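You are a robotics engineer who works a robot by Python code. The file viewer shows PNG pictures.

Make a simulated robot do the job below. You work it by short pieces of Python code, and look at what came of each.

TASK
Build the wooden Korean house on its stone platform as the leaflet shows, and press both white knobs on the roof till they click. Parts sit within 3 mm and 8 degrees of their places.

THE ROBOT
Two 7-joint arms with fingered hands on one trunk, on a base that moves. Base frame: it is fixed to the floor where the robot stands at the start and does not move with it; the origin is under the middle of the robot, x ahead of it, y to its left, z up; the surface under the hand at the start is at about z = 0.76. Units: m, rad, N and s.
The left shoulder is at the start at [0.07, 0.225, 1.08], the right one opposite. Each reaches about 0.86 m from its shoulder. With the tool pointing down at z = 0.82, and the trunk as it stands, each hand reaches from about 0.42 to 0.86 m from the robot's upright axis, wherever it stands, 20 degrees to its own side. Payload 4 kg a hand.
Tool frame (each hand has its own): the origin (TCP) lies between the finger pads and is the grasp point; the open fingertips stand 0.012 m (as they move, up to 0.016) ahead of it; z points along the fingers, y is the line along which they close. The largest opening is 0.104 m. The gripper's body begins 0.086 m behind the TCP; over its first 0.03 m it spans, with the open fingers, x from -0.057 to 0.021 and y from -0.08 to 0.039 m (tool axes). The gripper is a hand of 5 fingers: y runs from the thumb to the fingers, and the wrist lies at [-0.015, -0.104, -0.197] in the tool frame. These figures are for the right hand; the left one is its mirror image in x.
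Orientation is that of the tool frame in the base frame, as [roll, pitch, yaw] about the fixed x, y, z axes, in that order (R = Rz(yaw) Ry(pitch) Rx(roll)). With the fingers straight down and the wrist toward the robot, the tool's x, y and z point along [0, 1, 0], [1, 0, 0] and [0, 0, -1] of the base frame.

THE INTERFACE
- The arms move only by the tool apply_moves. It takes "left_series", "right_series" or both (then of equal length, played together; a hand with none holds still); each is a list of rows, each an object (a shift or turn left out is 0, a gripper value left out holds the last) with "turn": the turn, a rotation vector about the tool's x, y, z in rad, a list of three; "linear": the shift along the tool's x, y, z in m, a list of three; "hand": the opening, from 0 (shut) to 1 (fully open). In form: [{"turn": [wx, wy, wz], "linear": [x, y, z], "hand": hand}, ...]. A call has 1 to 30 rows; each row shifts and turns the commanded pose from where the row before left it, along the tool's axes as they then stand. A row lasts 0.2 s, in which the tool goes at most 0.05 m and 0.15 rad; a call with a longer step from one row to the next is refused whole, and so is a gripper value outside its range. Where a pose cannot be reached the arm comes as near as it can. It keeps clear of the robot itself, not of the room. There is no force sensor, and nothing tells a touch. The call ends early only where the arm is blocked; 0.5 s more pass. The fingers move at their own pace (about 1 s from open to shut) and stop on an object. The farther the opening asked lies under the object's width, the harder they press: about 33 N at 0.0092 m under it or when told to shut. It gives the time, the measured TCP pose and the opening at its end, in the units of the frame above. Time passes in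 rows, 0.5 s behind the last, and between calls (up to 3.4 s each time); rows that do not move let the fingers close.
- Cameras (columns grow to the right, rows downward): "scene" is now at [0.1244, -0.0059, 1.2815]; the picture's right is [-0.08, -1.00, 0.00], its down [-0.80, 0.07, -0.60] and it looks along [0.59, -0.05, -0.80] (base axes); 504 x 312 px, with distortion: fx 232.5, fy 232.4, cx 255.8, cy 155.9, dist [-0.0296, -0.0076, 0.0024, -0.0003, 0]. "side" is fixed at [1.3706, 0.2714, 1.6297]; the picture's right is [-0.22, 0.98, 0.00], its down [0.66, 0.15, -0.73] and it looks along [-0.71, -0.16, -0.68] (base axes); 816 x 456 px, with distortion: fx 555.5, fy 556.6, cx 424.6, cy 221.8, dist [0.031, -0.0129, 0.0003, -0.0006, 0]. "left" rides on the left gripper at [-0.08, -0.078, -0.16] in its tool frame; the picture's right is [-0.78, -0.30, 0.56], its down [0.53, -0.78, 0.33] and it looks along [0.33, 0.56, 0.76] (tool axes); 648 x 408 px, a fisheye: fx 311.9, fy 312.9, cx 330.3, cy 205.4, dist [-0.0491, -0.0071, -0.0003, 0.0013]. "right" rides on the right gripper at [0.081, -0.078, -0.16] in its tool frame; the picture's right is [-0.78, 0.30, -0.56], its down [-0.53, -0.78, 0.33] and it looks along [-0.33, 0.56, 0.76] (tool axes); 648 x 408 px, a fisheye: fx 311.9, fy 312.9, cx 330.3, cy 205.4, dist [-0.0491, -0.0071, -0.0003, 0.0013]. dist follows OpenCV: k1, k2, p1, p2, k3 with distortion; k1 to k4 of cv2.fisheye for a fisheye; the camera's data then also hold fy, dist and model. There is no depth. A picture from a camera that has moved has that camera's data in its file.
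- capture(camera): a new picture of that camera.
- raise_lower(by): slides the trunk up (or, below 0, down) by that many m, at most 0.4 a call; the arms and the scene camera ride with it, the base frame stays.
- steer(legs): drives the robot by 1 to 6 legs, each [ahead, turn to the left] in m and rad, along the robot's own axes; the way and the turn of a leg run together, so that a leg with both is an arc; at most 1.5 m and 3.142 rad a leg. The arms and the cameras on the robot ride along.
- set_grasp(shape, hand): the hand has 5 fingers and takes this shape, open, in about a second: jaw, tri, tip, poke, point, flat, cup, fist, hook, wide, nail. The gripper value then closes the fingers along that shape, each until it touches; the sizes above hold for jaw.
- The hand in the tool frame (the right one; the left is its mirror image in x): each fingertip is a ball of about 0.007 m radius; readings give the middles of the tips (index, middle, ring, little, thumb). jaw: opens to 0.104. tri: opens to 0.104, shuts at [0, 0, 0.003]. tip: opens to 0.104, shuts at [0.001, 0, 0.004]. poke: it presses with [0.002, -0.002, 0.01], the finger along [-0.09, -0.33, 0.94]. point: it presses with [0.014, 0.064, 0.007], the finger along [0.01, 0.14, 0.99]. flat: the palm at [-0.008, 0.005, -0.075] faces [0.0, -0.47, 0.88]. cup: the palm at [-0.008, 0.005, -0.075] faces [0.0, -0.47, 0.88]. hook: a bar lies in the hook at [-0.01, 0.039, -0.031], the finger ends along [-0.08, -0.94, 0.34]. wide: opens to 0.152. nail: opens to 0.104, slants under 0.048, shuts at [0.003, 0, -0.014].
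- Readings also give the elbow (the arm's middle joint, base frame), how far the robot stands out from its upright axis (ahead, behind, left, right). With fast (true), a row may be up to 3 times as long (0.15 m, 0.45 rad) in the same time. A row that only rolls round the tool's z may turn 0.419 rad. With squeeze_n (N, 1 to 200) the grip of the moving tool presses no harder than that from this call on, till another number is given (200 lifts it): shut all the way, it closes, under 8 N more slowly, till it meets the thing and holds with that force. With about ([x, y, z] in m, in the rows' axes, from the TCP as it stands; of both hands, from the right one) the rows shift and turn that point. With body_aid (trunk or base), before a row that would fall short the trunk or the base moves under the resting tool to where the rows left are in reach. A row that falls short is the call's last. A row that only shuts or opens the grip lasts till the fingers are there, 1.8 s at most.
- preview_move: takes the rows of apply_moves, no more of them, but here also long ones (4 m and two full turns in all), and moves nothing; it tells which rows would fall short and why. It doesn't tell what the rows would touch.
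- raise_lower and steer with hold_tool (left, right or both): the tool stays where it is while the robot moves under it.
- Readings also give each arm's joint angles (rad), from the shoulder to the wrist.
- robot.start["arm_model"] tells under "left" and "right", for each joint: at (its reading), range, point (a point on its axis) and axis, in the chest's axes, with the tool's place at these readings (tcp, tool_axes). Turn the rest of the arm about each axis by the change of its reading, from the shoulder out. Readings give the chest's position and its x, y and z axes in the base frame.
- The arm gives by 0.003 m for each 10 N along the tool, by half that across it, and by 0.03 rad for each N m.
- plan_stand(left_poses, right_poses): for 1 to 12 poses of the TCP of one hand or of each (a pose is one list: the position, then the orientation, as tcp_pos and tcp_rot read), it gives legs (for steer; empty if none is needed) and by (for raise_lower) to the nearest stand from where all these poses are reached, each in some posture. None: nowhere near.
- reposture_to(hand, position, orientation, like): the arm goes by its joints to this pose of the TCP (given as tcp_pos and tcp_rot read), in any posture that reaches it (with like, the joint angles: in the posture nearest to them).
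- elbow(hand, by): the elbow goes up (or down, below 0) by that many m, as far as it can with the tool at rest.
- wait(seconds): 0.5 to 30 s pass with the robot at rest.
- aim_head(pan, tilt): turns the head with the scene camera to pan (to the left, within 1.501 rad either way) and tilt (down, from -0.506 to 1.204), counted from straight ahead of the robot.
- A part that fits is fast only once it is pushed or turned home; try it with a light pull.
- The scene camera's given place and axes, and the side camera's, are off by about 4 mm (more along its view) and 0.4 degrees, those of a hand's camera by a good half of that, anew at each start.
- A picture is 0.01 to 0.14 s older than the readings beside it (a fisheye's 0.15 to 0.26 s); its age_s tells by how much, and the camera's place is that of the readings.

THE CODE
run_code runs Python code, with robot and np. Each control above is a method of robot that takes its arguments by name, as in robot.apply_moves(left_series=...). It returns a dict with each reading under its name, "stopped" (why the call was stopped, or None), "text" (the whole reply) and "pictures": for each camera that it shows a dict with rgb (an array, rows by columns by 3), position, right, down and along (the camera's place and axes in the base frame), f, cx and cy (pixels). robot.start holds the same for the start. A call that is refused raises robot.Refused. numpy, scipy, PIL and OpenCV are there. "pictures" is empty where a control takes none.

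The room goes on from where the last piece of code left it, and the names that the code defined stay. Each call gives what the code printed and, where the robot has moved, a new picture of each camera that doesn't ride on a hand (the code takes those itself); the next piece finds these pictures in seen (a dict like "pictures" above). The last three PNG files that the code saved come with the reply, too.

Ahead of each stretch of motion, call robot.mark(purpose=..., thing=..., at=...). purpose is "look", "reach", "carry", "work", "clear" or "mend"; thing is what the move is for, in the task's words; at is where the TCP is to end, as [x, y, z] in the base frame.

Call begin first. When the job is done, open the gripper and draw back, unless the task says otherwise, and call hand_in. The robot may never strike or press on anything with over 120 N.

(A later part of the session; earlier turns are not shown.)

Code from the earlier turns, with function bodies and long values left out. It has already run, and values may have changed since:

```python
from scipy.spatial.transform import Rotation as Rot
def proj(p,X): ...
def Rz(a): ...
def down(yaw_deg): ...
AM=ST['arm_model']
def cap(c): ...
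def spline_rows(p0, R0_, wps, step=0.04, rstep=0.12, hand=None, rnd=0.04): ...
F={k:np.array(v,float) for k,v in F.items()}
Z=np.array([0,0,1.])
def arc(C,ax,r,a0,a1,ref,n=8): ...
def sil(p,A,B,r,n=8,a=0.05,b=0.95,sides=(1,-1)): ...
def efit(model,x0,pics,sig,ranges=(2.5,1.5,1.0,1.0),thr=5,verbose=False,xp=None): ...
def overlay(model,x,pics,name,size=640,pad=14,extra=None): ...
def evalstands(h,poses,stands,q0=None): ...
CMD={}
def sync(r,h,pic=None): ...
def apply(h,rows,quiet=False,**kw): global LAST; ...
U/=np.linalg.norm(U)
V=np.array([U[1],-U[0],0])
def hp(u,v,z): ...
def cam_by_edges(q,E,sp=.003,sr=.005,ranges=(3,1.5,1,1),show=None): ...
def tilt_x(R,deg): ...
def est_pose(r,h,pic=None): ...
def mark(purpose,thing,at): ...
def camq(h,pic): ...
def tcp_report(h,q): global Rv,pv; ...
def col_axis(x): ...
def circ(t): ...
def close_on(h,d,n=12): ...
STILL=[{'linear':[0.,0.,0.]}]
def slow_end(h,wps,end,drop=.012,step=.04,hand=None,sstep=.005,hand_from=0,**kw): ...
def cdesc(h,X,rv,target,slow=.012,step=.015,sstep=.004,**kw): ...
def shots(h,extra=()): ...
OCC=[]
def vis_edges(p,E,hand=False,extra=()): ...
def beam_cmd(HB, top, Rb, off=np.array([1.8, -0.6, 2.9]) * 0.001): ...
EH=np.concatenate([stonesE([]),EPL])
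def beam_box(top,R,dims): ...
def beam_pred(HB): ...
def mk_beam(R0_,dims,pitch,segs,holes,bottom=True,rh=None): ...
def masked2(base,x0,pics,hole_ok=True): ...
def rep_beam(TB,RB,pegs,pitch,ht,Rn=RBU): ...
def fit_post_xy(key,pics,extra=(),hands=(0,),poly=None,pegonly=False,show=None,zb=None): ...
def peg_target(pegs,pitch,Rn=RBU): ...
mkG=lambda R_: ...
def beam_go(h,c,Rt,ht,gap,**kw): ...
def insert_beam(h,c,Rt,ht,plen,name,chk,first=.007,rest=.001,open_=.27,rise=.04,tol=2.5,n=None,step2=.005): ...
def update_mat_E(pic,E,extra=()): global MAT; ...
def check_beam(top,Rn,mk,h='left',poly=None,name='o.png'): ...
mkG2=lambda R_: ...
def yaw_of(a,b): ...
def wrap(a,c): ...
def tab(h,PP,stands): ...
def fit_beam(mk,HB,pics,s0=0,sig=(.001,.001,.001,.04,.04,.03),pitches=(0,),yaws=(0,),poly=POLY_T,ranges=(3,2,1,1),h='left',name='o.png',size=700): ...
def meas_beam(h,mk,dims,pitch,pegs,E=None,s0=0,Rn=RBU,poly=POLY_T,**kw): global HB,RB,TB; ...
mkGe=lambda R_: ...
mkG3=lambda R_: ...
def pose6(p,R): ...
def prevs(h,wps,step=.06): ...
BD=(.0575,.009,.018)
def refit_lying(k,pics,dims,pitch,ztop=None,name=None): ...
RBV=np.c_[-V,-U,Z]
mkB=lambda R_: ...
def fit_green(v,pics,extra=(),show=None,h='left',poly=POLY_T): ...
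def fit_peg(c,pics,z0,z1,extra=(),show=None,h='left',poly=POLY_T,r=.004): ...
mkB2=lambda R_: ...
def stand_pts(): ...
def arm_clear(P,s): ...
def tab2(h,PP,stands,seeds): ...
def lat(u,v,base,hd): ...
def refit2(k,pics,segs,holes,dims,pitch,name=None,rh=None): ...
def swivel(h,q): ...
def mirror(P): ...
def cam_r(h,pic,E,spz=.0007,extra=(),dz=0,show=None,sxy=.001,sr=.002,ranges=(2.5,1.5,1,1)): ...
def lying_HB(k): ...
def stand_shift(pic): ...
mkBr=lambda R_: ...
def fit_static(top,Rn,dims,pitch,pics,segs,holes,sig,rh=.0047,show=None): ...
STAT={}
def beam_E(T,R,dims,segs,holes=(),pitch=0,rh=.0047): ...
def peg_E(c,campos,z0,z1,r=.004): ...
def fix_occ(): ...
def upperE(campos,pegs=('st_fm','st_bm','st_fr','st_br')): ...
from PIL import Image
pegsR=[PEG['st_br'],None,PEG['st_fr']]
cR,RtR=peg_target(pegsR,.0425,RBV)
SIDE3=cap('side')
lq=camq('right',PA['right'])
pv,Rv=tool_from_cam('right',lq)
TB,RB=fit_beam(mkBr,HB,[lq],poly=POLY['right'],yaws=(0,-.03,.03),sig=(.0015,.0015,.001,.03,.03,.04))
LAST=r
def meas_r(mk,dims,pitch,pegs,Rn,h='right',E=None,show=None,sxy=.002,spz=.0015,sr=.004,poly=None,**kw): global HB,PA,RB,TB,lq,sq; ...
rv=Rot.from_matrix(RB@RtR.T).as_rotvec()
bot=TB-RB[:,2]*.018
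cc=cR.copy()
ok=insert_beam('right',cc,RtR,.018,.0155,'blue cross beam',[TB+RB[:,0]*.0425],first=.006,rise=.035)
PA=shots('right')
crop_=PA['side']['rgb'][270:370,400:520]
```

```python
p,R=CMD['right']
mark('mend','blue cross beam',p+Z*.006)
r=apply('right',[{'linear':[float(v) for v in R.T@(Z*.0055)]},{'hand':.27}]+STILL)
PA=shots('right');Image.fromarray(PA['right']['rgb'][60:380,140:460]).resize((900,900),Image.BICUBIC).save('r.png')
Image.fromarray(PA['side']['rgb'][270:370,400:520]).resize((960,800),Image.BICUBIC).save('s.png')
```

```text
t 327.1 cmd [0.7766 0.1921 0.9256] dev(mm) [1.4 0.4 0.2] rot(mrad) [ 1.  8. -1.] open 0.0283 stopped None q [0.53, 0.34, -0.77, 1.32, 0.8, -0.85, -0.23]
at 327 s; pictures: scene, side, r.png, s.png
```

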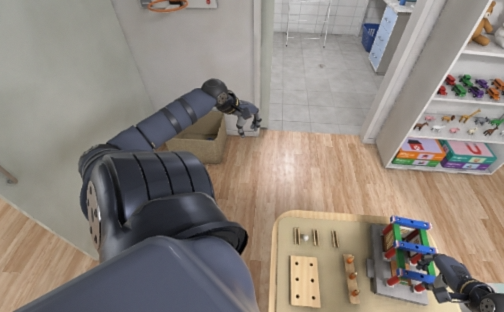

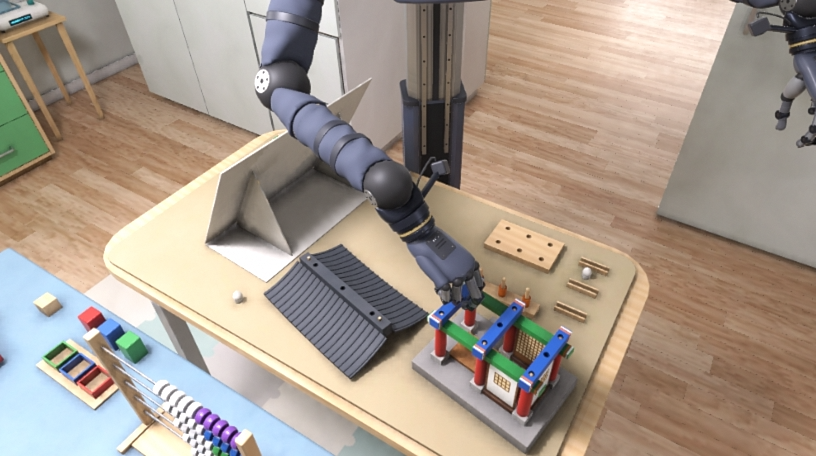

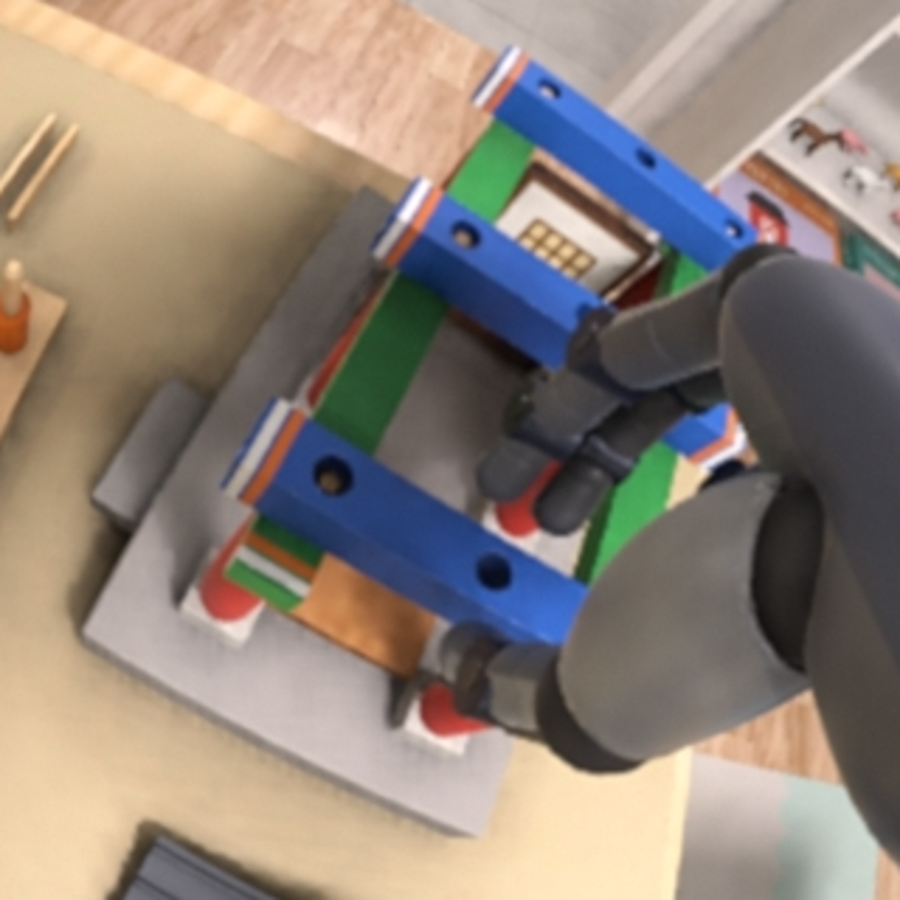

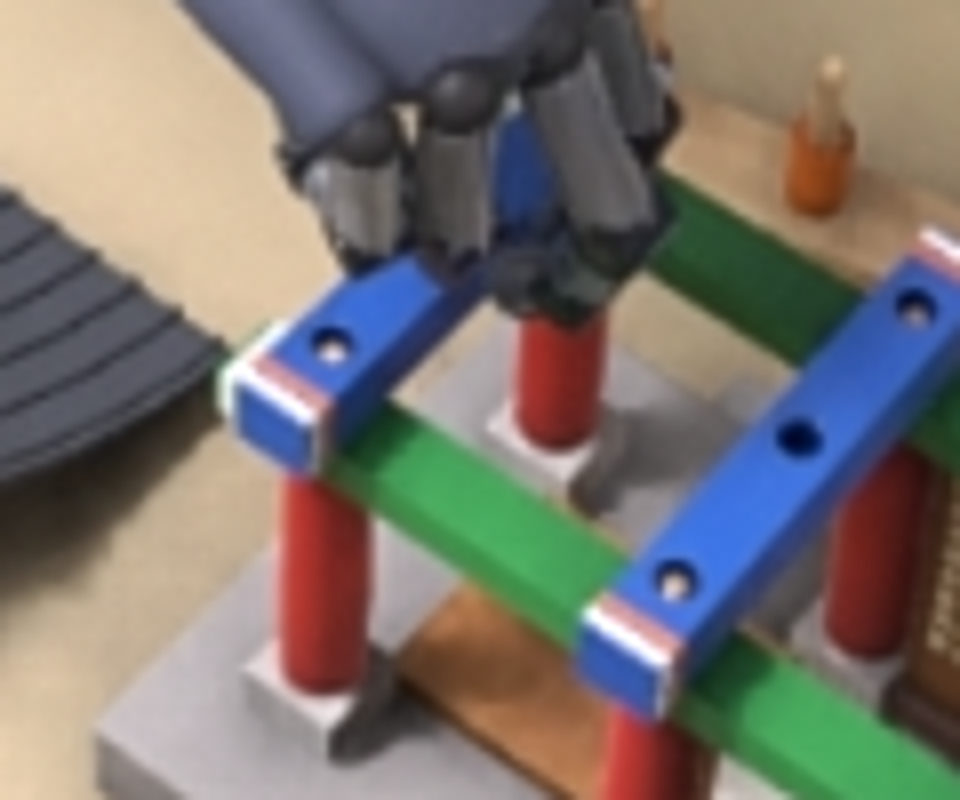

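```python
topR=np.r_[cR[:2],.9174]
OCC.append((topR-Z*.0092,OCC[-1][1],OCC[-1][2].copy()))
s=camq('side',PA['side'])
p,R=CMD['right'];hb=[(p+R@np.array([-.015,-.01,-.07]),R.T,np.array([.045,.06,.08]))]
EU=np.concatenate([EH,upperE(lq['position'],pegs=())]) if False else np.concatenate([EH,upperE(lq['position'],pegs=('st_fm',))])
lq=cam_r('right',PA['right'],EU,sxy=.002,spz=.0015,sr=.004,show='cam.png',ranges=(4,2.5,1.5,1,1))
sq=cam_by_edges(s,vis_edges(s,EH,False,hb),sp=.001,sr=.0005);print('side',cam_by_edges.info)
tcp_report('right',lq)
x=check_beam(topR,RBV,mkBr,h='right');stand_shift(PA['side'])
```

```text
right tcp shift [-0.2  2.8 -0. ] turn [-7.2 -2.1 -5.7] [(0.2, 160, 174)]
side cam shift [-0.1 -0.1 -0. ] turn [-0. -0. -0.] [(0.1, 80, 97)]
tcp [0.7779 0.1953 0.9258] minus cmd (mm) [1.3 3.2 0.2] [-7.5  5.3 -5. ]
seat off U,V,z (mm) [ 0.5 -0.6 -0.5] rot deg [-0.86  0.92 -0.79] [(0.28, 45, 48), (0.2, 23, 23)]
stand from start (mm) {'far base': [-10.0, 26.0], 'far foot': [-15.0, 28.0], 'near top': None}
at 327 s; pictures: cam.png, o.png
```

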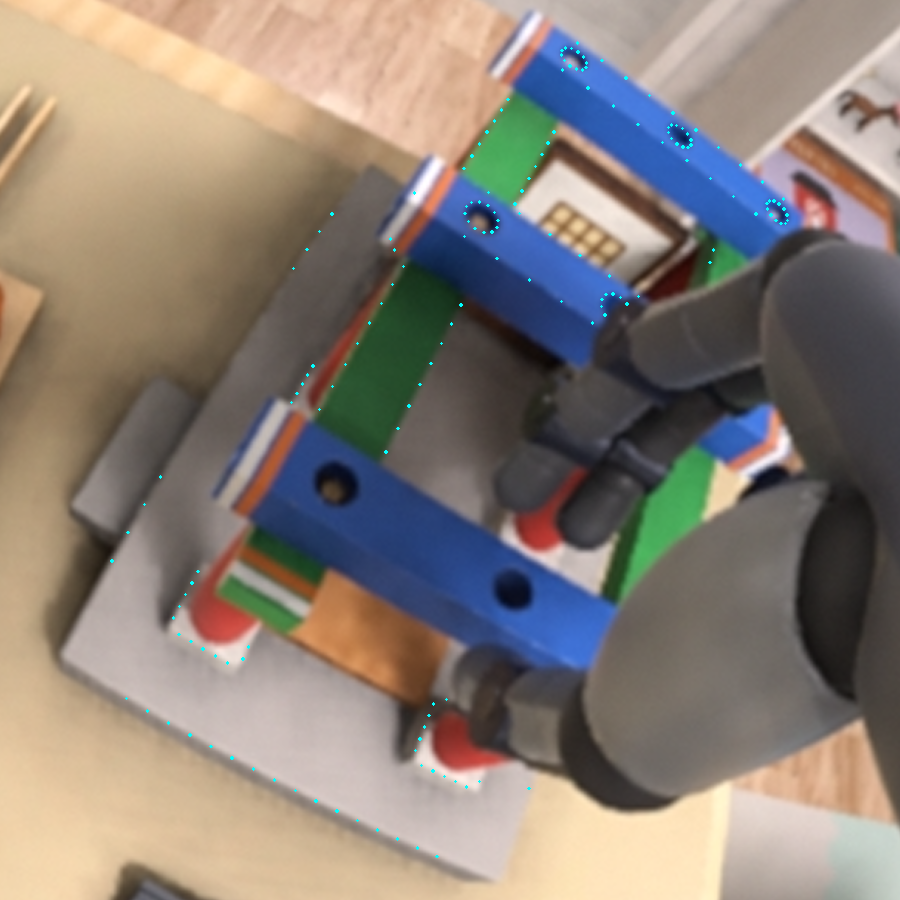

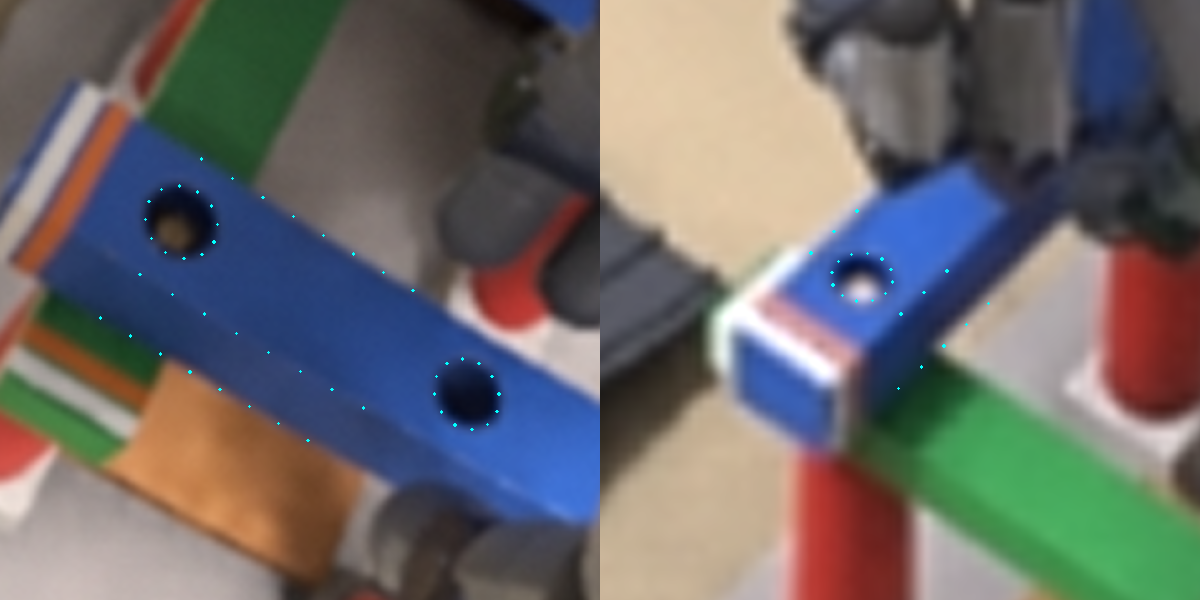

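```python
STAT['xR']=(np.r_[x[:2],.9174],Rz(x[5])@RBV)
print({k:v.round(4) for k,v in F.items() if k[0] in 'ok' or k.startswith('rf')})
```

```text
{'rf_m': array([ 0.7267, -0.0335,  0.8252]), 'rf_r': array([ 0.681 , -0.1056,  0.825 ]), 'rf_l': array([0.7724, 0.0381, 0.8252])}
at 327 s; pictures: none, as the robot has not moved
```

```python
print(LAST['time'],CMD['right'][0],CMD['left'][0])
s3=camq('side',SIDE3);keep=list(OCC);OCC[:]=keep[:-1]
S3=cam_by_edges(s3,vis_edges(s3,EH,False,[]),sp=.001,sr=.0005);print(cam_by_edges.info);OCC[:]=keep
OP=[np.array([.6228,.216,.7816]),np.array([.6388,.2634,.7816]),np.array([.6548,.3106,.7816])]
def m_or(x,p,i):
    o=[]
    for k in range(3):
        B=np.r_[x[2*k:2*k+2],x[6]];T=np.r_[B[:2],x[7]];Pt=np.r_[B[:2],x[8]]
        o+=[sil(p,B,T,x[9],7,.15,.85),arc(B,Z,x[9],-70,70,p['position']-B,7),arc(T,Z,x[9],-70,70,p['position']-B,7),sil(p,T,Pt,.004,6,.3,.8),arc(Pt,Z,.003,150,210,p['position']-B,3)]
    return np.concatenate(o)
x0=np.r_[np.array(OP)[:,:2].ravel(),.7816,.8036,.83,.0077]
xo=efit(m_or,x0,[lq,S3],[.003]*6+[.001,.001,.002,.0005],ranges=(3,2,1,1));print(xo.round(4),efit.rms,(efit.sd*1000).round(2))
overlay(m_or,xo,[lq,S3],'o.png',size=800,pad=12)
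```

```text
327.1 [0.77658004 0.19209344 0.92559591] [0.40276915 0.72934171 1.07262972]
cam shift [-0.1 -0.  -0.2] turn [ 0. -0. -0.] [(0.09, 88, 106)]
[0.6233 0.2162 0.6397 0.2634 0.6557 0.3105 0.7822 0.8028 0.8292 0.0077] [(0.19, 120, 129), (0.12, 119, 129)] [0.09 0.09 0.08 0.1  0.08 0.1  0.23 0.31 0.27 0.05]
at 327 s; pictures: o.png
```

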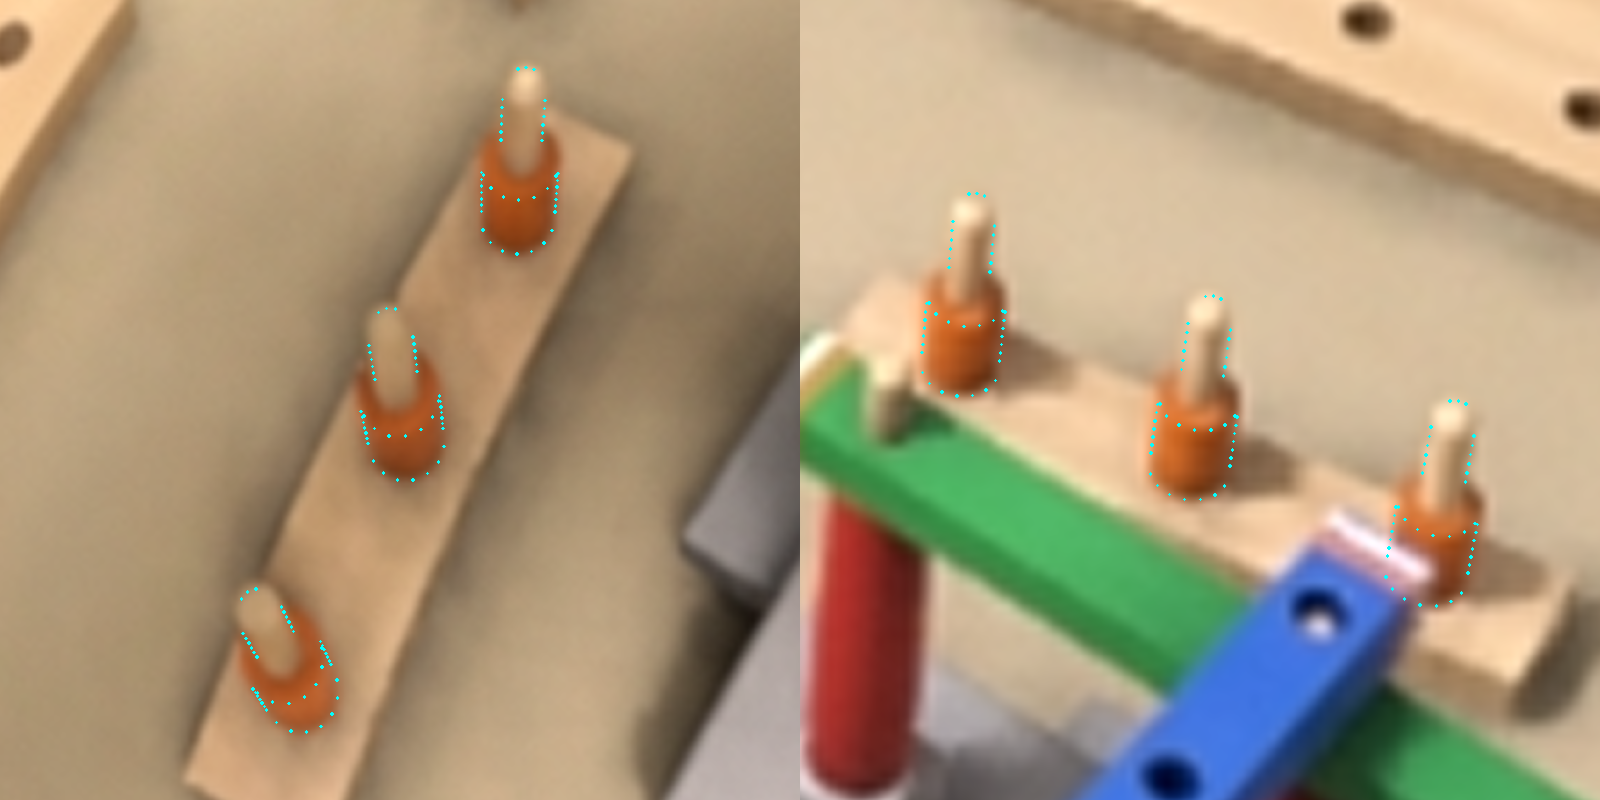

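```python
OP=[np.r_[xo[2*k:2*k+2],.782] for k in range(3)];RO=.0077;LO=.021
HM={k:STAT[k][0].copy() for k in('xL','xM','xR')};print(HM)
st=[(.2257,.0497,np.degrees(.354),z) for z in (1.25,1.29,1.33,1.37,1.41)]
for yaw in(-28,-50,-73):
    poses=[(o+Z*.021,down(yaw)) for o in OP]+[(HM[k]+Z*.021,down(yaw)) for k in('xR','xM','xL')]
    m,Q,P=evalstands('left',poses,st,LAST['left_joint angles']);print(yaw);print(m.round(2))
    print([swivel('left',Q[-1,j])[0] for j in range(6)])
qb=[-0.57,0.88,0.7,1.16,1.72,-1.53,-1.85]
poses=[(np.r_[F['g3m'][:2],.784],tilt_x(down(75),-3)),(np.r_[F['g3m'][:2],.85],tilt_x(down(75),-3)),(np.r_[F['g3m'][:2],1.0],tilt_x(down(75),-3))]
for q0 in (qb,[-.9,.9,.9,1.5,1.2,-1.3,-1.5],[0,.9,.5,1.5,1.2,-1.3,-1.5]):
    m,Q,P=evalstands('right',poses,st,q0);print(m.round(2).T.tolist(),Q[-1,0].round(2),swivel('right',Q[-1,0])[0])
print(np.array(AM['right']['range']))
```

```text
{'xL': array([0.85800999, 0.34316504, 0.91742442]), 'xM': array([0.81820095, 0.26931671, 0.9174    ]), 'xR': array([0.77791783, 0.19429034, 0.9174    ])}
-28
[[ 0.63  0.69  0.78  0.68  0.71  0.53]
 [ 0.74  0.8   0.88  0.66  0.68  0.46]
 [ 0.78  0.83  0.87  0.63  0.65  0.36]
 [ 0.75  0.79  0.82  0.6   0.61  0.21]
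 [ 0.7   0.74  0.75  0.56  0.48 -0.04]]
[np.float64(36.0), np.float64(42.0), np.float64(46.0), np.float64(51.0), np.float64(52.0), np.float64(46.0)]
-50
[[ 0.73  0.81  0.91  0.67  0.65  0.21]
 [ 0.84  0.91  0.94  0.64  0.59  0.1 ]
 [ 0.81  0.85  0.88  0.61  0.5  -0.12]
 [ 0.77  0.8   0.77  0.58  0.38 -0.1 ]
 [ 0.71  0.71  0.59  0.53  0.21 -0.31]]
[np.float64(43.0), np.float64(47.0), np.float64(48.0), np.float64(53.0), np.float64(50.0), np.float64(-136.0)]
-73
[[ 0.88  0.91  0.87  0.59  0.34 -0.18]
 [ 0.85  0.88  0.86  0.56  0.25 -0.25]
 [ 0.79  0.82  0.73  0.53  0.11 -0.35]
 [ 0.73  0.7   0.56  0.43 -0.2  -0.5 ]
 [ 0.63  0.51  0.35  0.27 -0.55 -0.63]]
[np.float64(47.0), np.float64(49.0), np.float64(49.0), np.float64(52.0), np.float64(45.0), np.float64(-136.0)]
[[0.17, 0.21, 0.26, 0.32, 0.38], [0.09, 0.14, 0.18, 0.23, 0.28], [-0.44, -0.15, 0.02, 0.06, 0.1]] [-0.75  0.27  0.96  0.92  1.44 -1.5  -2.62] 82.0
[[0.17, 0.21, 0.26, 0.32, 0.38], [0.09, 0.14, 0.18, 0.23, 0.28], [-0.44, -0.15, 0.02, 0.06, 0.1]] [-0.75  0.27  0.96  0.92  1.44 -1.5  -2.62] 82.0
[[0.17, 0.21, 0.26, 0.32, 0.38], [0.09, 0.14, 0.18, 0.23, 0.28], [-0.44, -0.15, 0.02, 0.06, 0.1]] [-0.75  0.27  0.96  0.92  1.44 -1.5  -2.62] 82.0
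[[-1.15192  2.96706]
 [-0.40143  2.56563]
 [-2.56563  2.56563]
 [ 0.03491  2.51327]
 [-2.86234  2.86234]
 [-2.00713  2.00713]
 [-3.00197  3.00197]]
at 327 s; pictures: none, as the robot has not moved
```

```python
def apply2(rl,rr,**kw):
    global LAST
    n=max(len(rl),len(rr));rl=list(rl)+[{'linear':[0.,0.,0.]}]*(n-len(rl));rr=list(rr)+[{'linear':[0.,0.,0.]}]*(n-len(rr))
    for i in range(0,n,30):
        r=robot.apply_moves(left_series=rl[i:i+30],right_series=rr[i:i+30],**kw);LAST=r;bad=bool(r['stopped'])
        for h,part in(('left',rl[i:i+30]),('right',rr[i:i+30])):
            p,R=CMD[h]
            for w in part: p=p+R@np.array(w.get('linear',[0,0,0]));R=R@Rot.from_rotvec(w.get('turn',[0,0,0])).as_matrix()
            CMD[h]=(p,R);pm,Rm=est_pose(r,h);dev=pm-p;bad|=np.linalg.norm(dev)>.012
            print(h,'t %.1f cmd %s dev(mm) %s rot %s open %.4f stopped %s'%(r['time'],p.round(4),(dev*1000).round(1),(Rot.from_matrix(Rm@R.T).as_rotvec()*1000).round(0),r[h+'_opening'],r['stopped']),np.round(r[h+'_joint angles'],2).tolist())
        if bad: print(r['text']);sync(r,'left');sync(r,'right');raise RuntimeError('stopped or short')
    return r
p,R=CMD['right'];Rg=tilt_x(down(75),-3);pg3=np.r_[F['g3m'][:2],0]
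rr=spline_rows(p,R,[(p+Z*.012,R)],step=.012,rnd=0)+spline_rows(p+Z*.012,R,[(p+Z*.06,R),(np.array([.775,.08,1.10]),R),(np.array([.74,-.22,1.11]),tilt_x(down(68),-3)),(np.array([.60,-.46,1.08]),Rg),(np.array([.42,-.46,.98]),Rg),(pg3+Z*.93,Rg)],step=.046,rnd=.05)
for w in rr[3:]: w['hand']=.33
p,R=CMD['left'];RL=down(-20)
rl=spline_rows(p,R,[(np.array([.58,.50,1.04]),down(5)),(OP[2]+np.array([-.005,.02,.20]),RL),(OP[2]+Z*.15,RL)],step=.035,rnd=.05,hand=.33)
print(len(rl),len(rr))
rl=[{'linear':[0.,0.,0.]}]*max(0,len(rr)-len(rl))+rl
print(robot.preview_move(left_series=rl[:30],right_series=rr[:30])['text'][:600])
```

```text
16 27
every row is in reach
left fingertips at the last pose, as now bent (base frame): [[0.679, 0.293, 0.928], [0.686, 0.31, 0.928], [0.66, 0.336, 0.988], [0.663, 0.348, 0.994], [0.633, 0.32, 0.929]]
right fingertips at the last pose, as now bent (base frame): [[0.313, -0.394, 0.93], [0.328, -0.398, 0.93], [0.337, -0.432, 0.989], [0.348, -0.437, 0.995], [0.31, -0.437, 0.928]]
at 327 s; pictures: scene, side
```

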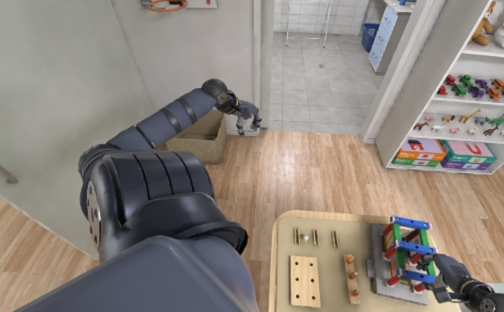

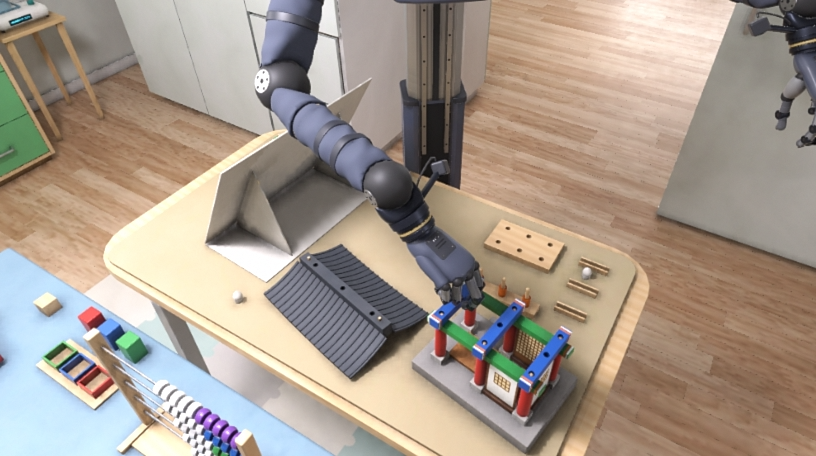

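```python
mark('reach','orange post',OP[2]+Z*.07)
r=apply2(rl,rr)
print(r['right_elbow'],r['left_elbow'])
r=robot.raise_lower(by=-.08);LAST=r;sync(r,'right');sync(r,'left');print(CMD['left'][0],CMD['right'][0],r['chest position'],r['stopped'])
PA=shots('left');stand_shift(PA['side']);Image.fromarray(PA['left']['rgb']).save('l.png');Image.fromarray(cap('right')['rgb']).save('r.png')
```

```text
left t 333.2 cmd [0.6557 0.3105 0.932 ] dev(mm) [-2.6 -1.4 -1.4] rot [ 2.  3. -6.] open 0.0350 stopped None [0.29, 0.44, -0.66, 1.69, 0.55, -1.0, -0.07]
right t 333.2 cmd [ 0.3088 -0.4169  0.93  ] dev(mm) [-0.1 -1.2  3. ] rot [ 4.  3. -4.] open 0.0336 stopped None [-1.05, 0.16, 1.1, 1.51, 1.59, -1.66, -2.28]
[0.135, -0.2968, 1.2418] [0.2636, 0.4357, 1.1215]
[0.65264632 0.309232   0.85327393] [ 0.30824015 -0.41811772  0.85444084] [0.2251, 0.0497, 1.3299] None
stand from start (mm) {'far base': [-11.0, 26.0], 'far foot': [-15.0, 28.0], 'near top': [-2.0, 41.0]}
at 335 s; pictures: scene, side, l.png, r.png
```

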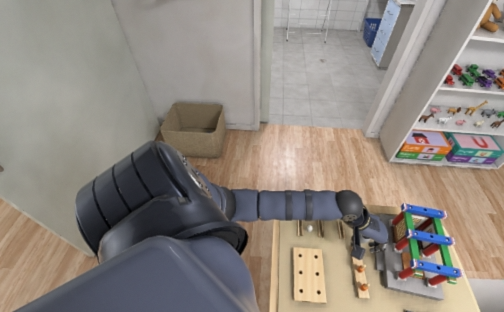

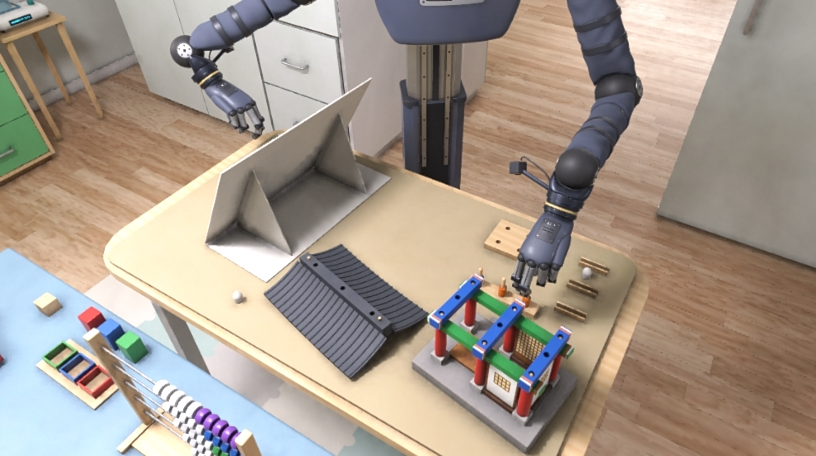

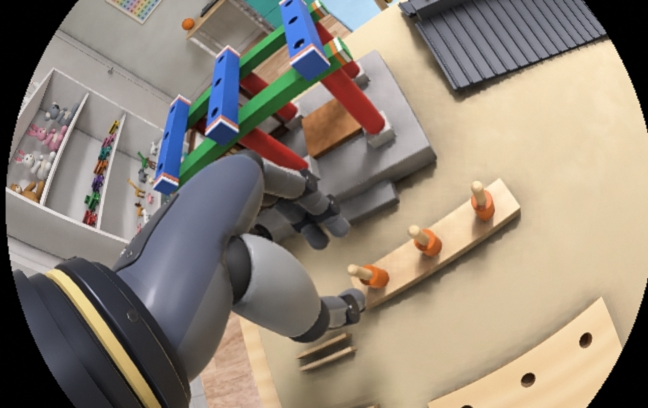

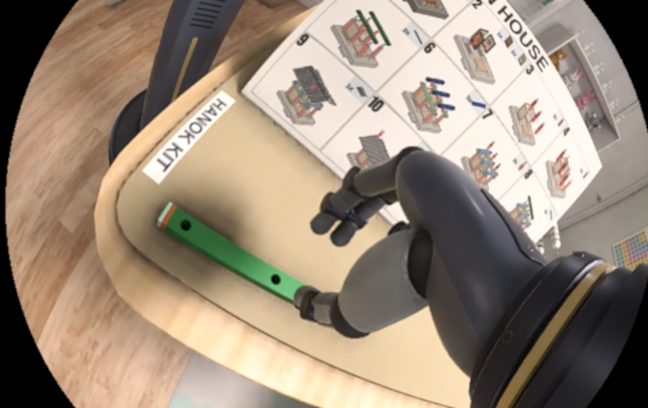

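```python
SIDE4=PA['side']
s=camq('side',SIDE4);S4=cam_by_edges(s,vis_edges(s,EH,False,[]),sp=.001,sr=.0005);print(cam_by_edges.info)
def orange_E(campos,ks):
    p={'position':campos};o=[]
    for k in ks:
        B=OP[k];T=B+Z*LO;Pt=np.r_[B[:2],.8292]
        o+=[sil(p,B,T,RO,7,.15,.85),arc(B,Z,RO,-70,70,campos-B,7),sil(p,T,Pt,.004,6,.3,.8)]
    return np.concatenate(o)
c=camq('left',PA['left'])['position']
lq=cam_r('left',PA['left'],np.concatenate([EH,upperE(c,pegs=('st_fm',)),orange_E(c,(0,1,2))]),sxy=.002,spz=.0015,sr=.004,show='cam.png',ranges=(4,2.5,1.5,1,1))
tcp_report('left',lq)
for k in('xL','xM','xR'):
    t,Rk=fit_static(STAT[k][0],RBV,BD,.0425,[S4],[(-.044,.044,10)],[-1,0,1],[.001,.001,.0001,.001,.001,.02]);print(k,((t-hp(0,0,t[2]))@np.c_[U,V]*1000).round(2),((STAT[k][0]-hp(0,0,t[2]))@np.c_[U,V]*1000).round(2))
```

```text
cam shift [-0.1 -0.1 -0. ] turn [ 0. -0. -0.] [(0.1, 91, 106)]
left tcp shift [ 1.  -0.8 -1.5] turn [-3.  -4.8 -2.8] [(0.29, 339, 379)]
tcp [0.6537 0.3085 0.8517] minus cmd (mm) [ 1.  -0.8 -1.5] [-4.4 -5.5 -1.8]
off U,V,z [ 0.16 -0.1  -0.  ] rot deg [0.   0.01 0.73] [(0.17, 65, 66)]
xL [84.92 -0.25] [84.76 -0.15]
off U,V,z [-0.51  0.67 -0.  ] rot deg [0.   0.   1.19] [(0.19, 66, 66)]
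xM [0.35 0.01] [ 0.87 -0.66]
off U,V,z [-0.77  0.09 -0.  ] rot deg [0.   0.   0.13] [(0.21, 65, 66)]
xR [-85.06  -0.94] [-84.29  -1.03]
at 335 s; pictures: cam.png
```

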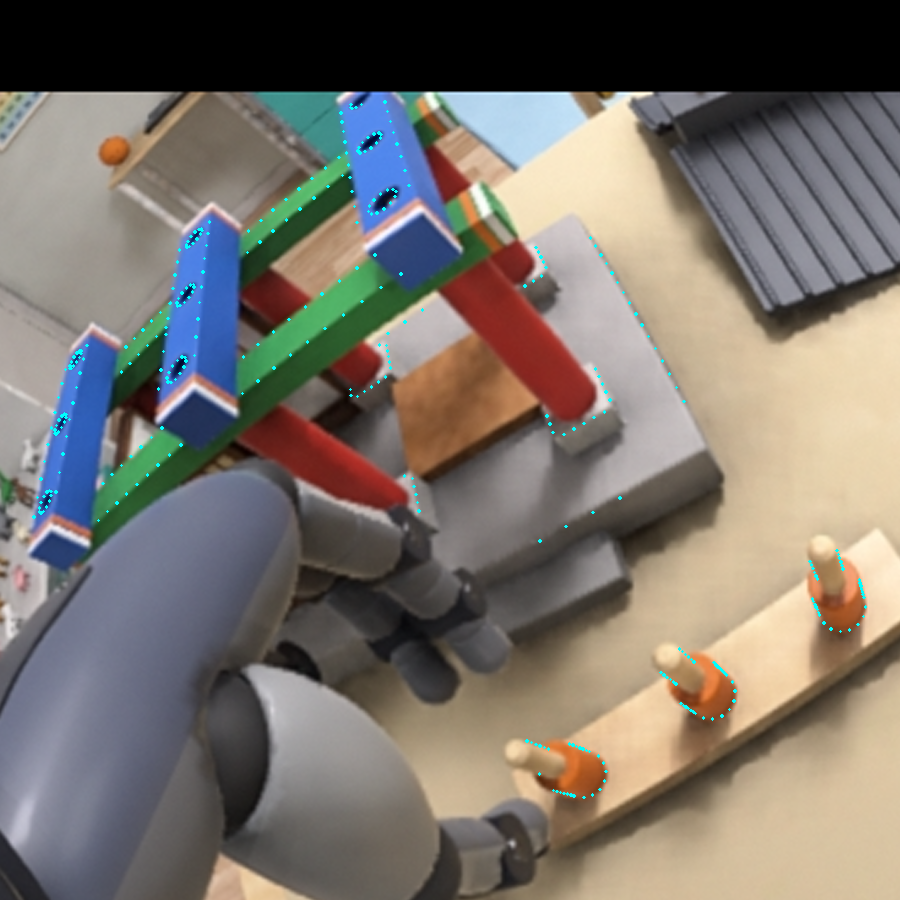

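```python
for k in('xL','xM','xR'):
    t,Rk=fit_static(STAT[k][0],RBV,BD,.0425,[S4,lq],[(-.044,.044,10)],[-1,0,1],[.001,.001,.0001,.001,.001,.02]);STAT[k]=(t,Rk);HM[k]=np.r_[t[:2],.9174]
offL=pv-CMD['left'][0]
def or_grip(k): return OP[k]+Z*.020-RL@np.array([-.0006,.001,0])
g=or_grip(2)-offL*np.array([1,1,.5])
mark('reach','orange post',g)
r=slow_end('left',[(g+Z*.036,RL)],(g,RL),drop=.012,step=.015,sstep=.006)
PA=shots('left');c=camq('left',PA['left'])['position']
lq=cam_r('left',PA['left'],np.concatenate([EH,upperE(c,pegs=('st_fm',)),orange_E(c,(0,1,2))]),sxy=.002,spz=.0015,sr=.004,show='cam.png',ranges=(4,2.5,1.5,1,1))
tcp_report('left',lq);print('post in tool',Rv.T@(OP[2]-pv)*1000)
```

```text
off U,V,z [ 0.08 -0.25 -0.18] rot deg [-0.01  0.04  0.73] [(0.11, 66, 66), (0.18, 63, 66)]
off U,V,z [-0.46  0.6  -0.01] rot deg [-0.01 -0.    1.17] [(0.19, 66, 66), (0.2, 66, 66)]
off U,V,z [-0.62  0.18  0.08] rot deg [-0.    0.    0.03] [(0.2, 65, 66), (0.21, 59, 59)]
t 336.3 cmd [0.654  0.3122 0.8028] dev(mm) [ 0.  -0.4 -1.5] rot(mrad) [2. 2. 1.] open 0.0350 stopped None q [0.27, 0.4, -0.67, 1.53, 0.55, -0.87, -0.13]
left tcp shift [1.1 0.3 1.7] turn [-2.7 -0.  -3.5] [(0.27, 275, 296)]
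tcp [0.6551 0.312  0.803 ] minus cmd (mm) [ 1.1 -0.2  0.2] [ 0.6 -0.2 -1.6]
post in tool [-1.19761938  1.11594417 20.97519195]
at 336 s; pictures: scene, side, cam.png
```

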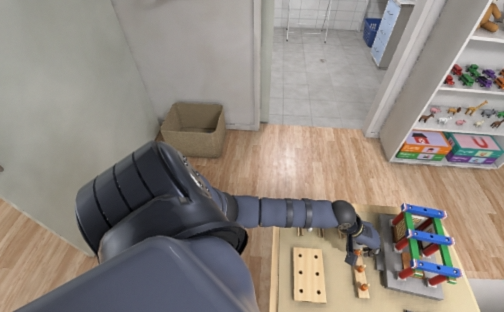

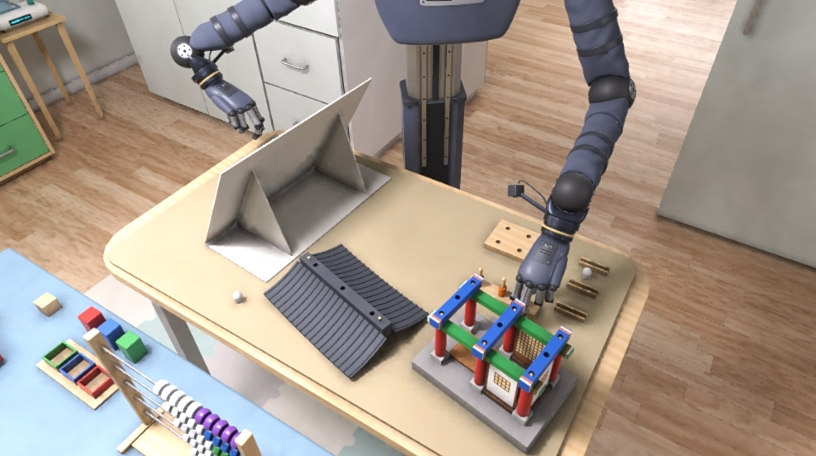

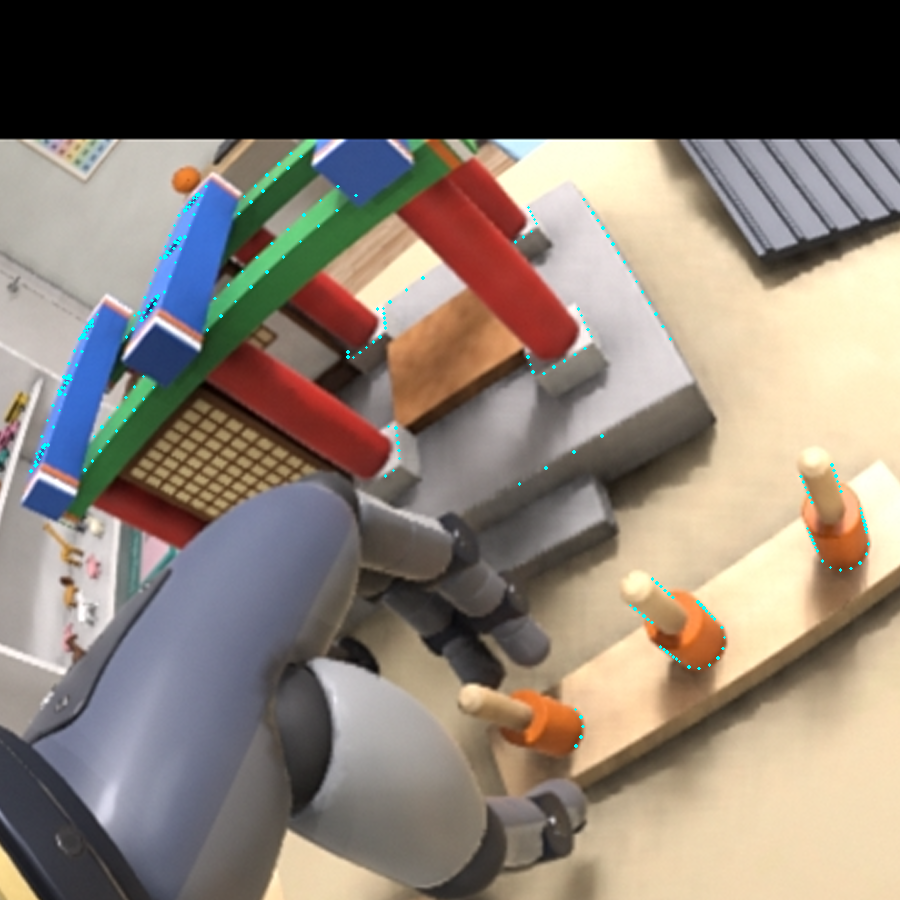

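```python
r=close_on('left',[-.0004,0,.0005],n=12)
p,R=CMD['left']
mark('carry','orange post',HM['xL']+Z*.045)
r=apply('left',spline_rows(p,R,[(p+Z*.018,R)],step=.006,rnd=0)+spline_rows(p+Z*.018,R,[(p+Z*.04,R)],step=.012,rnd=0)+STILL)
PA=shots('left');c=camq('left',PA['left'])['position']
lq=cam_r('left',PA['left'],np.concatenate([EH,upperE(c,pegs=('st_fm',)),orange_E(c,(0,1))]),sxy=.002,spz=.0015,sr=.004,ranges=(4,2.5,1.5,1,1))
tcp_report('left',lq);print(r['left_fingertips'],circ(r['left_fingertips']))
uv=proj(lq,pv[None])[0].astype(int);print(uv)
Image.fromarray(PA['left']['rgb'][uv[1]-60:uv[1]+60,uv[0]-60:uv[0]+80]).resize((980,840),Image.BICUBIC).save('l.png')
```

```text
t 338.6 cmd [0.6538 0.3118 0.8023] dev(mm) [-1.  -0.2 -0.9] rot(mrad) [-6.  3.  1.] open 0.0138 stopped None q [0.26, 0.4, -0.67, 1.53, 0.56, -0.87, -0.14]
  tips [[-0.0081, 0.0142, 0.004], [0.0094, 0.0122, 0.0026], [0.0249, -0.008, -0.0611], [0.036, -0.0079, -0.0673], [-0.0002, -0.0099, 0.0013]] (array([-0.00047519,  0.00335461]), np.float64(0.013257462851001631))
t 340.5 cmd [0.6538 0.3118 0.8423] dev(mm) [ 0.4  0.6 -1.1] rot(mrad) [-8.  2.  2.] open 0.0146 stopped None q [0.28, 0.43, -0.65, 1.65, 0.56, -0.98, -0.09]
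left tcp shift [ 0.1 -1.2 -2.3] turn [-7.7  5.3 -6.7] [(0.22, 158, 341)]
tcp [0.6543 0.3112 0.8389] minus cmd (mm) [ 0.4 -0.6 -3.4] [-12.9   7.2  -3.3]
[[-0.0081, 0.0142, 0.004], [0.0092, 0.0107, 0.0022], [0.0252, -0.0053, -0.0655], [0.0371, -0.0048, -0.0695], [-0.0004, -0.0101, 0.0006]] (array([-0.00136938,  0.00296279]), np.float64(0.013098708692625473))
[335 262]
at 341 s; pictures: scene, side, l.png
```

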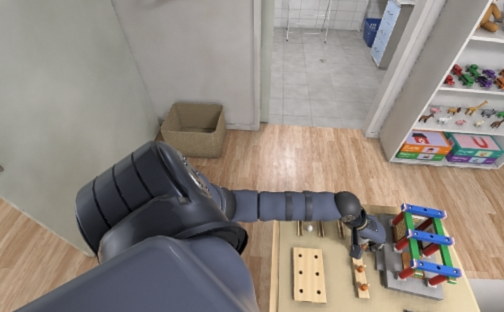

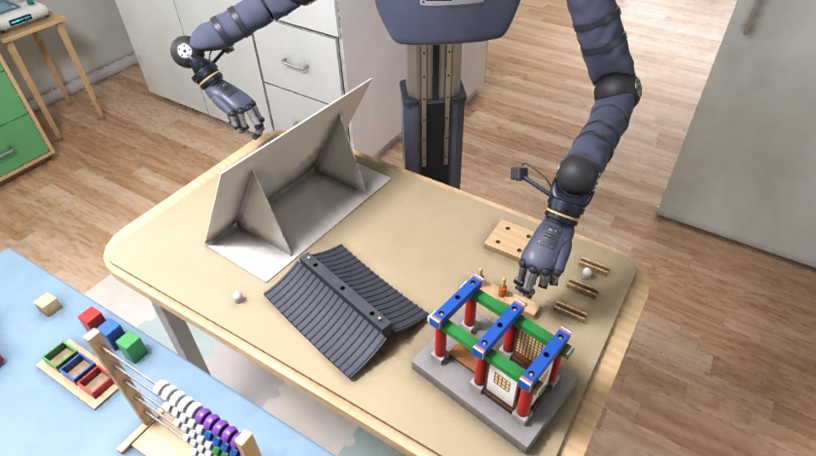

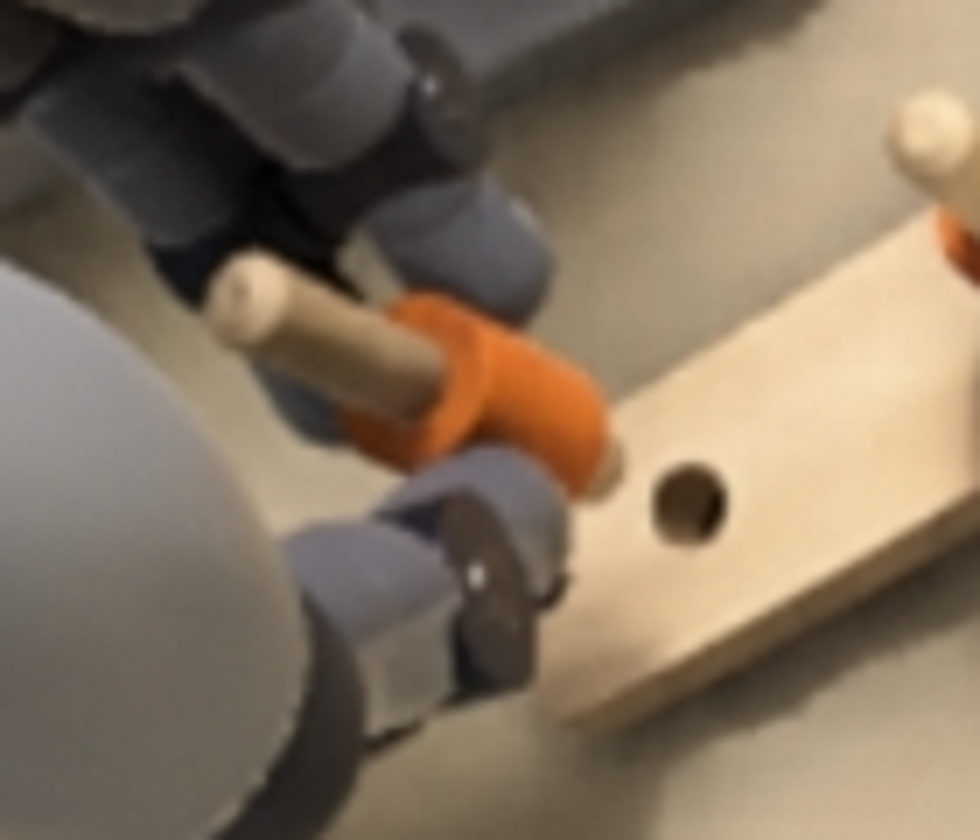

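```python
E_=np.concatenate([EH,upperE(c,pegs=('st_fm',)),orange_E(c,(0,1))])
best=None
for dz in(0,.002,-.002,.004):
    q=cam_r('left',PA['left'],E_,sxy=.002,spz=.0015,sr=.004,ranges=(4,2.5,1.5,1,1),dz=dz);n=efit.rms[0][1]
    if best is None or n>best[0]: best=(n,dz)
lq=cam_r('left',PA['left'],E_,sxy=.002,spz=.0015,sr=.004,ranges=(4,2.5,1.5,1,1),dz=best[1],show='cam.png');tcp_report('left',lq)
print(PA['left'].get('age_s'))
```

```text
left tcp shift [ 0.1 -1.2 -2.3] turn [-7.7  5.3 -6.7] [(0.22, 158, 341)]
left tcp shift [ 0.2 -1.   0.1] turn [-12.8  11.9  -6.4] [(0.26, 127, 343)]
left tcp shift [-0.4 -1.3 -3.7] turn [-2.7 -1.8 -4.4] [(0.2, 310, 334)]
left tcp shift [ 0.7 -1.4  0.8] turn [-5.  12.4 -8.5] [(0.29, 129, 343)]
left tcp shift [-0.4 -1.3 -3.7] turn [-2.7 -1.8 -4.4] [(0.2, 310, 334)]
tcp [0.6538 0.311  0.8355] minus cmd (mm) [-0.  -0.8 -6.8] [-7.9  0.1 -1.1]
0.197
at 341 s; pictures: cam.png
```

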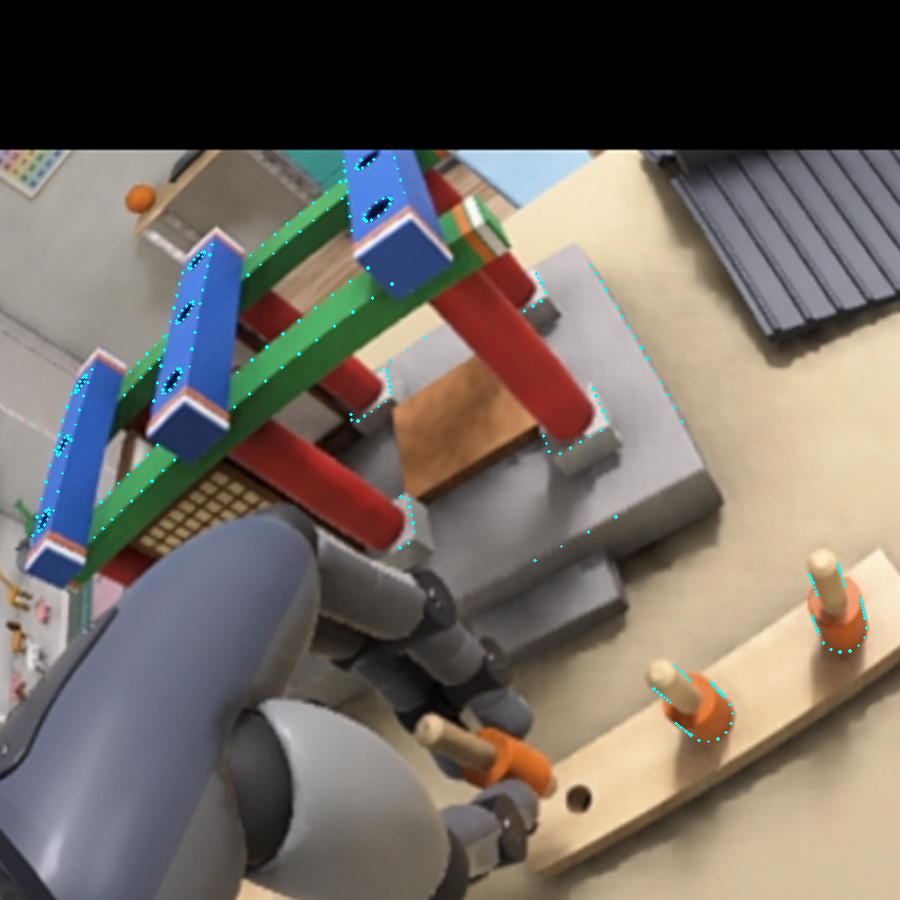

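```python
def or_model(B,ax,p,sh,held=False):
    ro,lo,pl,rt=sh;T=B+ax*lo;Pt=T+ax*pl;v=p['position']-B;o=[]
    if held:
        o+=[sil(p,B,T,ro,8,.1,.9,(or_model.s,)),arc(B,ax,ro,*or_model.a,v,7),arc(T,ax,ro,*or_model.b,v,10)]
    else: o+=[sil(p,B,T,ro,7,.15,.85),arc(B,ax,ro,-70,70,v,7),arc(T,ax,ro,-100,100,v,10)]
    o+=[sil(p,T,Pt,.004,8,.12,.85),arc(T,ax,.004,-65,65,v,5),arc(Pt,ax,rt,125,235,v,6)]
    return np.concatenate(o)
ms=lambda x,p,i: np.concatenate([or_model(np.r_[x[2*k:2*k+2],.782],Z,p,x[4:8]) for k in(0,1)])
xs=efit(ms,np.r_[OP[0][:2],OP[1][:2],RO,LO,.0262,.003],[lq],[.0003]*4+[.0005,.001,.001,.0007],ranges=(2,1.5,1,1));print(xs.round(5),efit.rms,(efit.sd*1000).round(2));SH=xs[4:8]
overlay(ms,xs,[lq],'a.png',size=700,pad=12)
or_model.s=1;or_model.a=(-10,75);or_model.b=(-50,120)
def mh(x,p,i):
    ax=col_axis(x);return or_model(x[:3]-ax*.012,ax,p,SH,True)
x0=np.r_[pv+Rv@np.array([-.0014,.0028,.0085]),0,0]
for s_ in(1,-1):
    print(s_,proj(lq,sil(lq,x0[:3]-Z*.012,x0[:3]+Z*.009,RO,2,.1,.9,(s_,))[:,:3]).round(),proj(lq,arc(x0[:3],Z,RO,0,90*s_,lq['position']-x0[:3],2)[:,:3]).round())
```

```text
[0.6232  0.21618 0.63937 0.2636  0.00788 0.02155 0.02503 0.00341] [(0.11, 104, 116)] [0.12 0.09 0.13 0.04 0.04 0.32 0.69 0.29]
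1 [[356. 252.]
 [343. 246.]] [[353. 263.]
 [348. 249.]]
-1 [[348. 274.]
 [334. 269.]] [[353. 263.]
 [339. 271.]]
at 341 s; pictures: a.png
```

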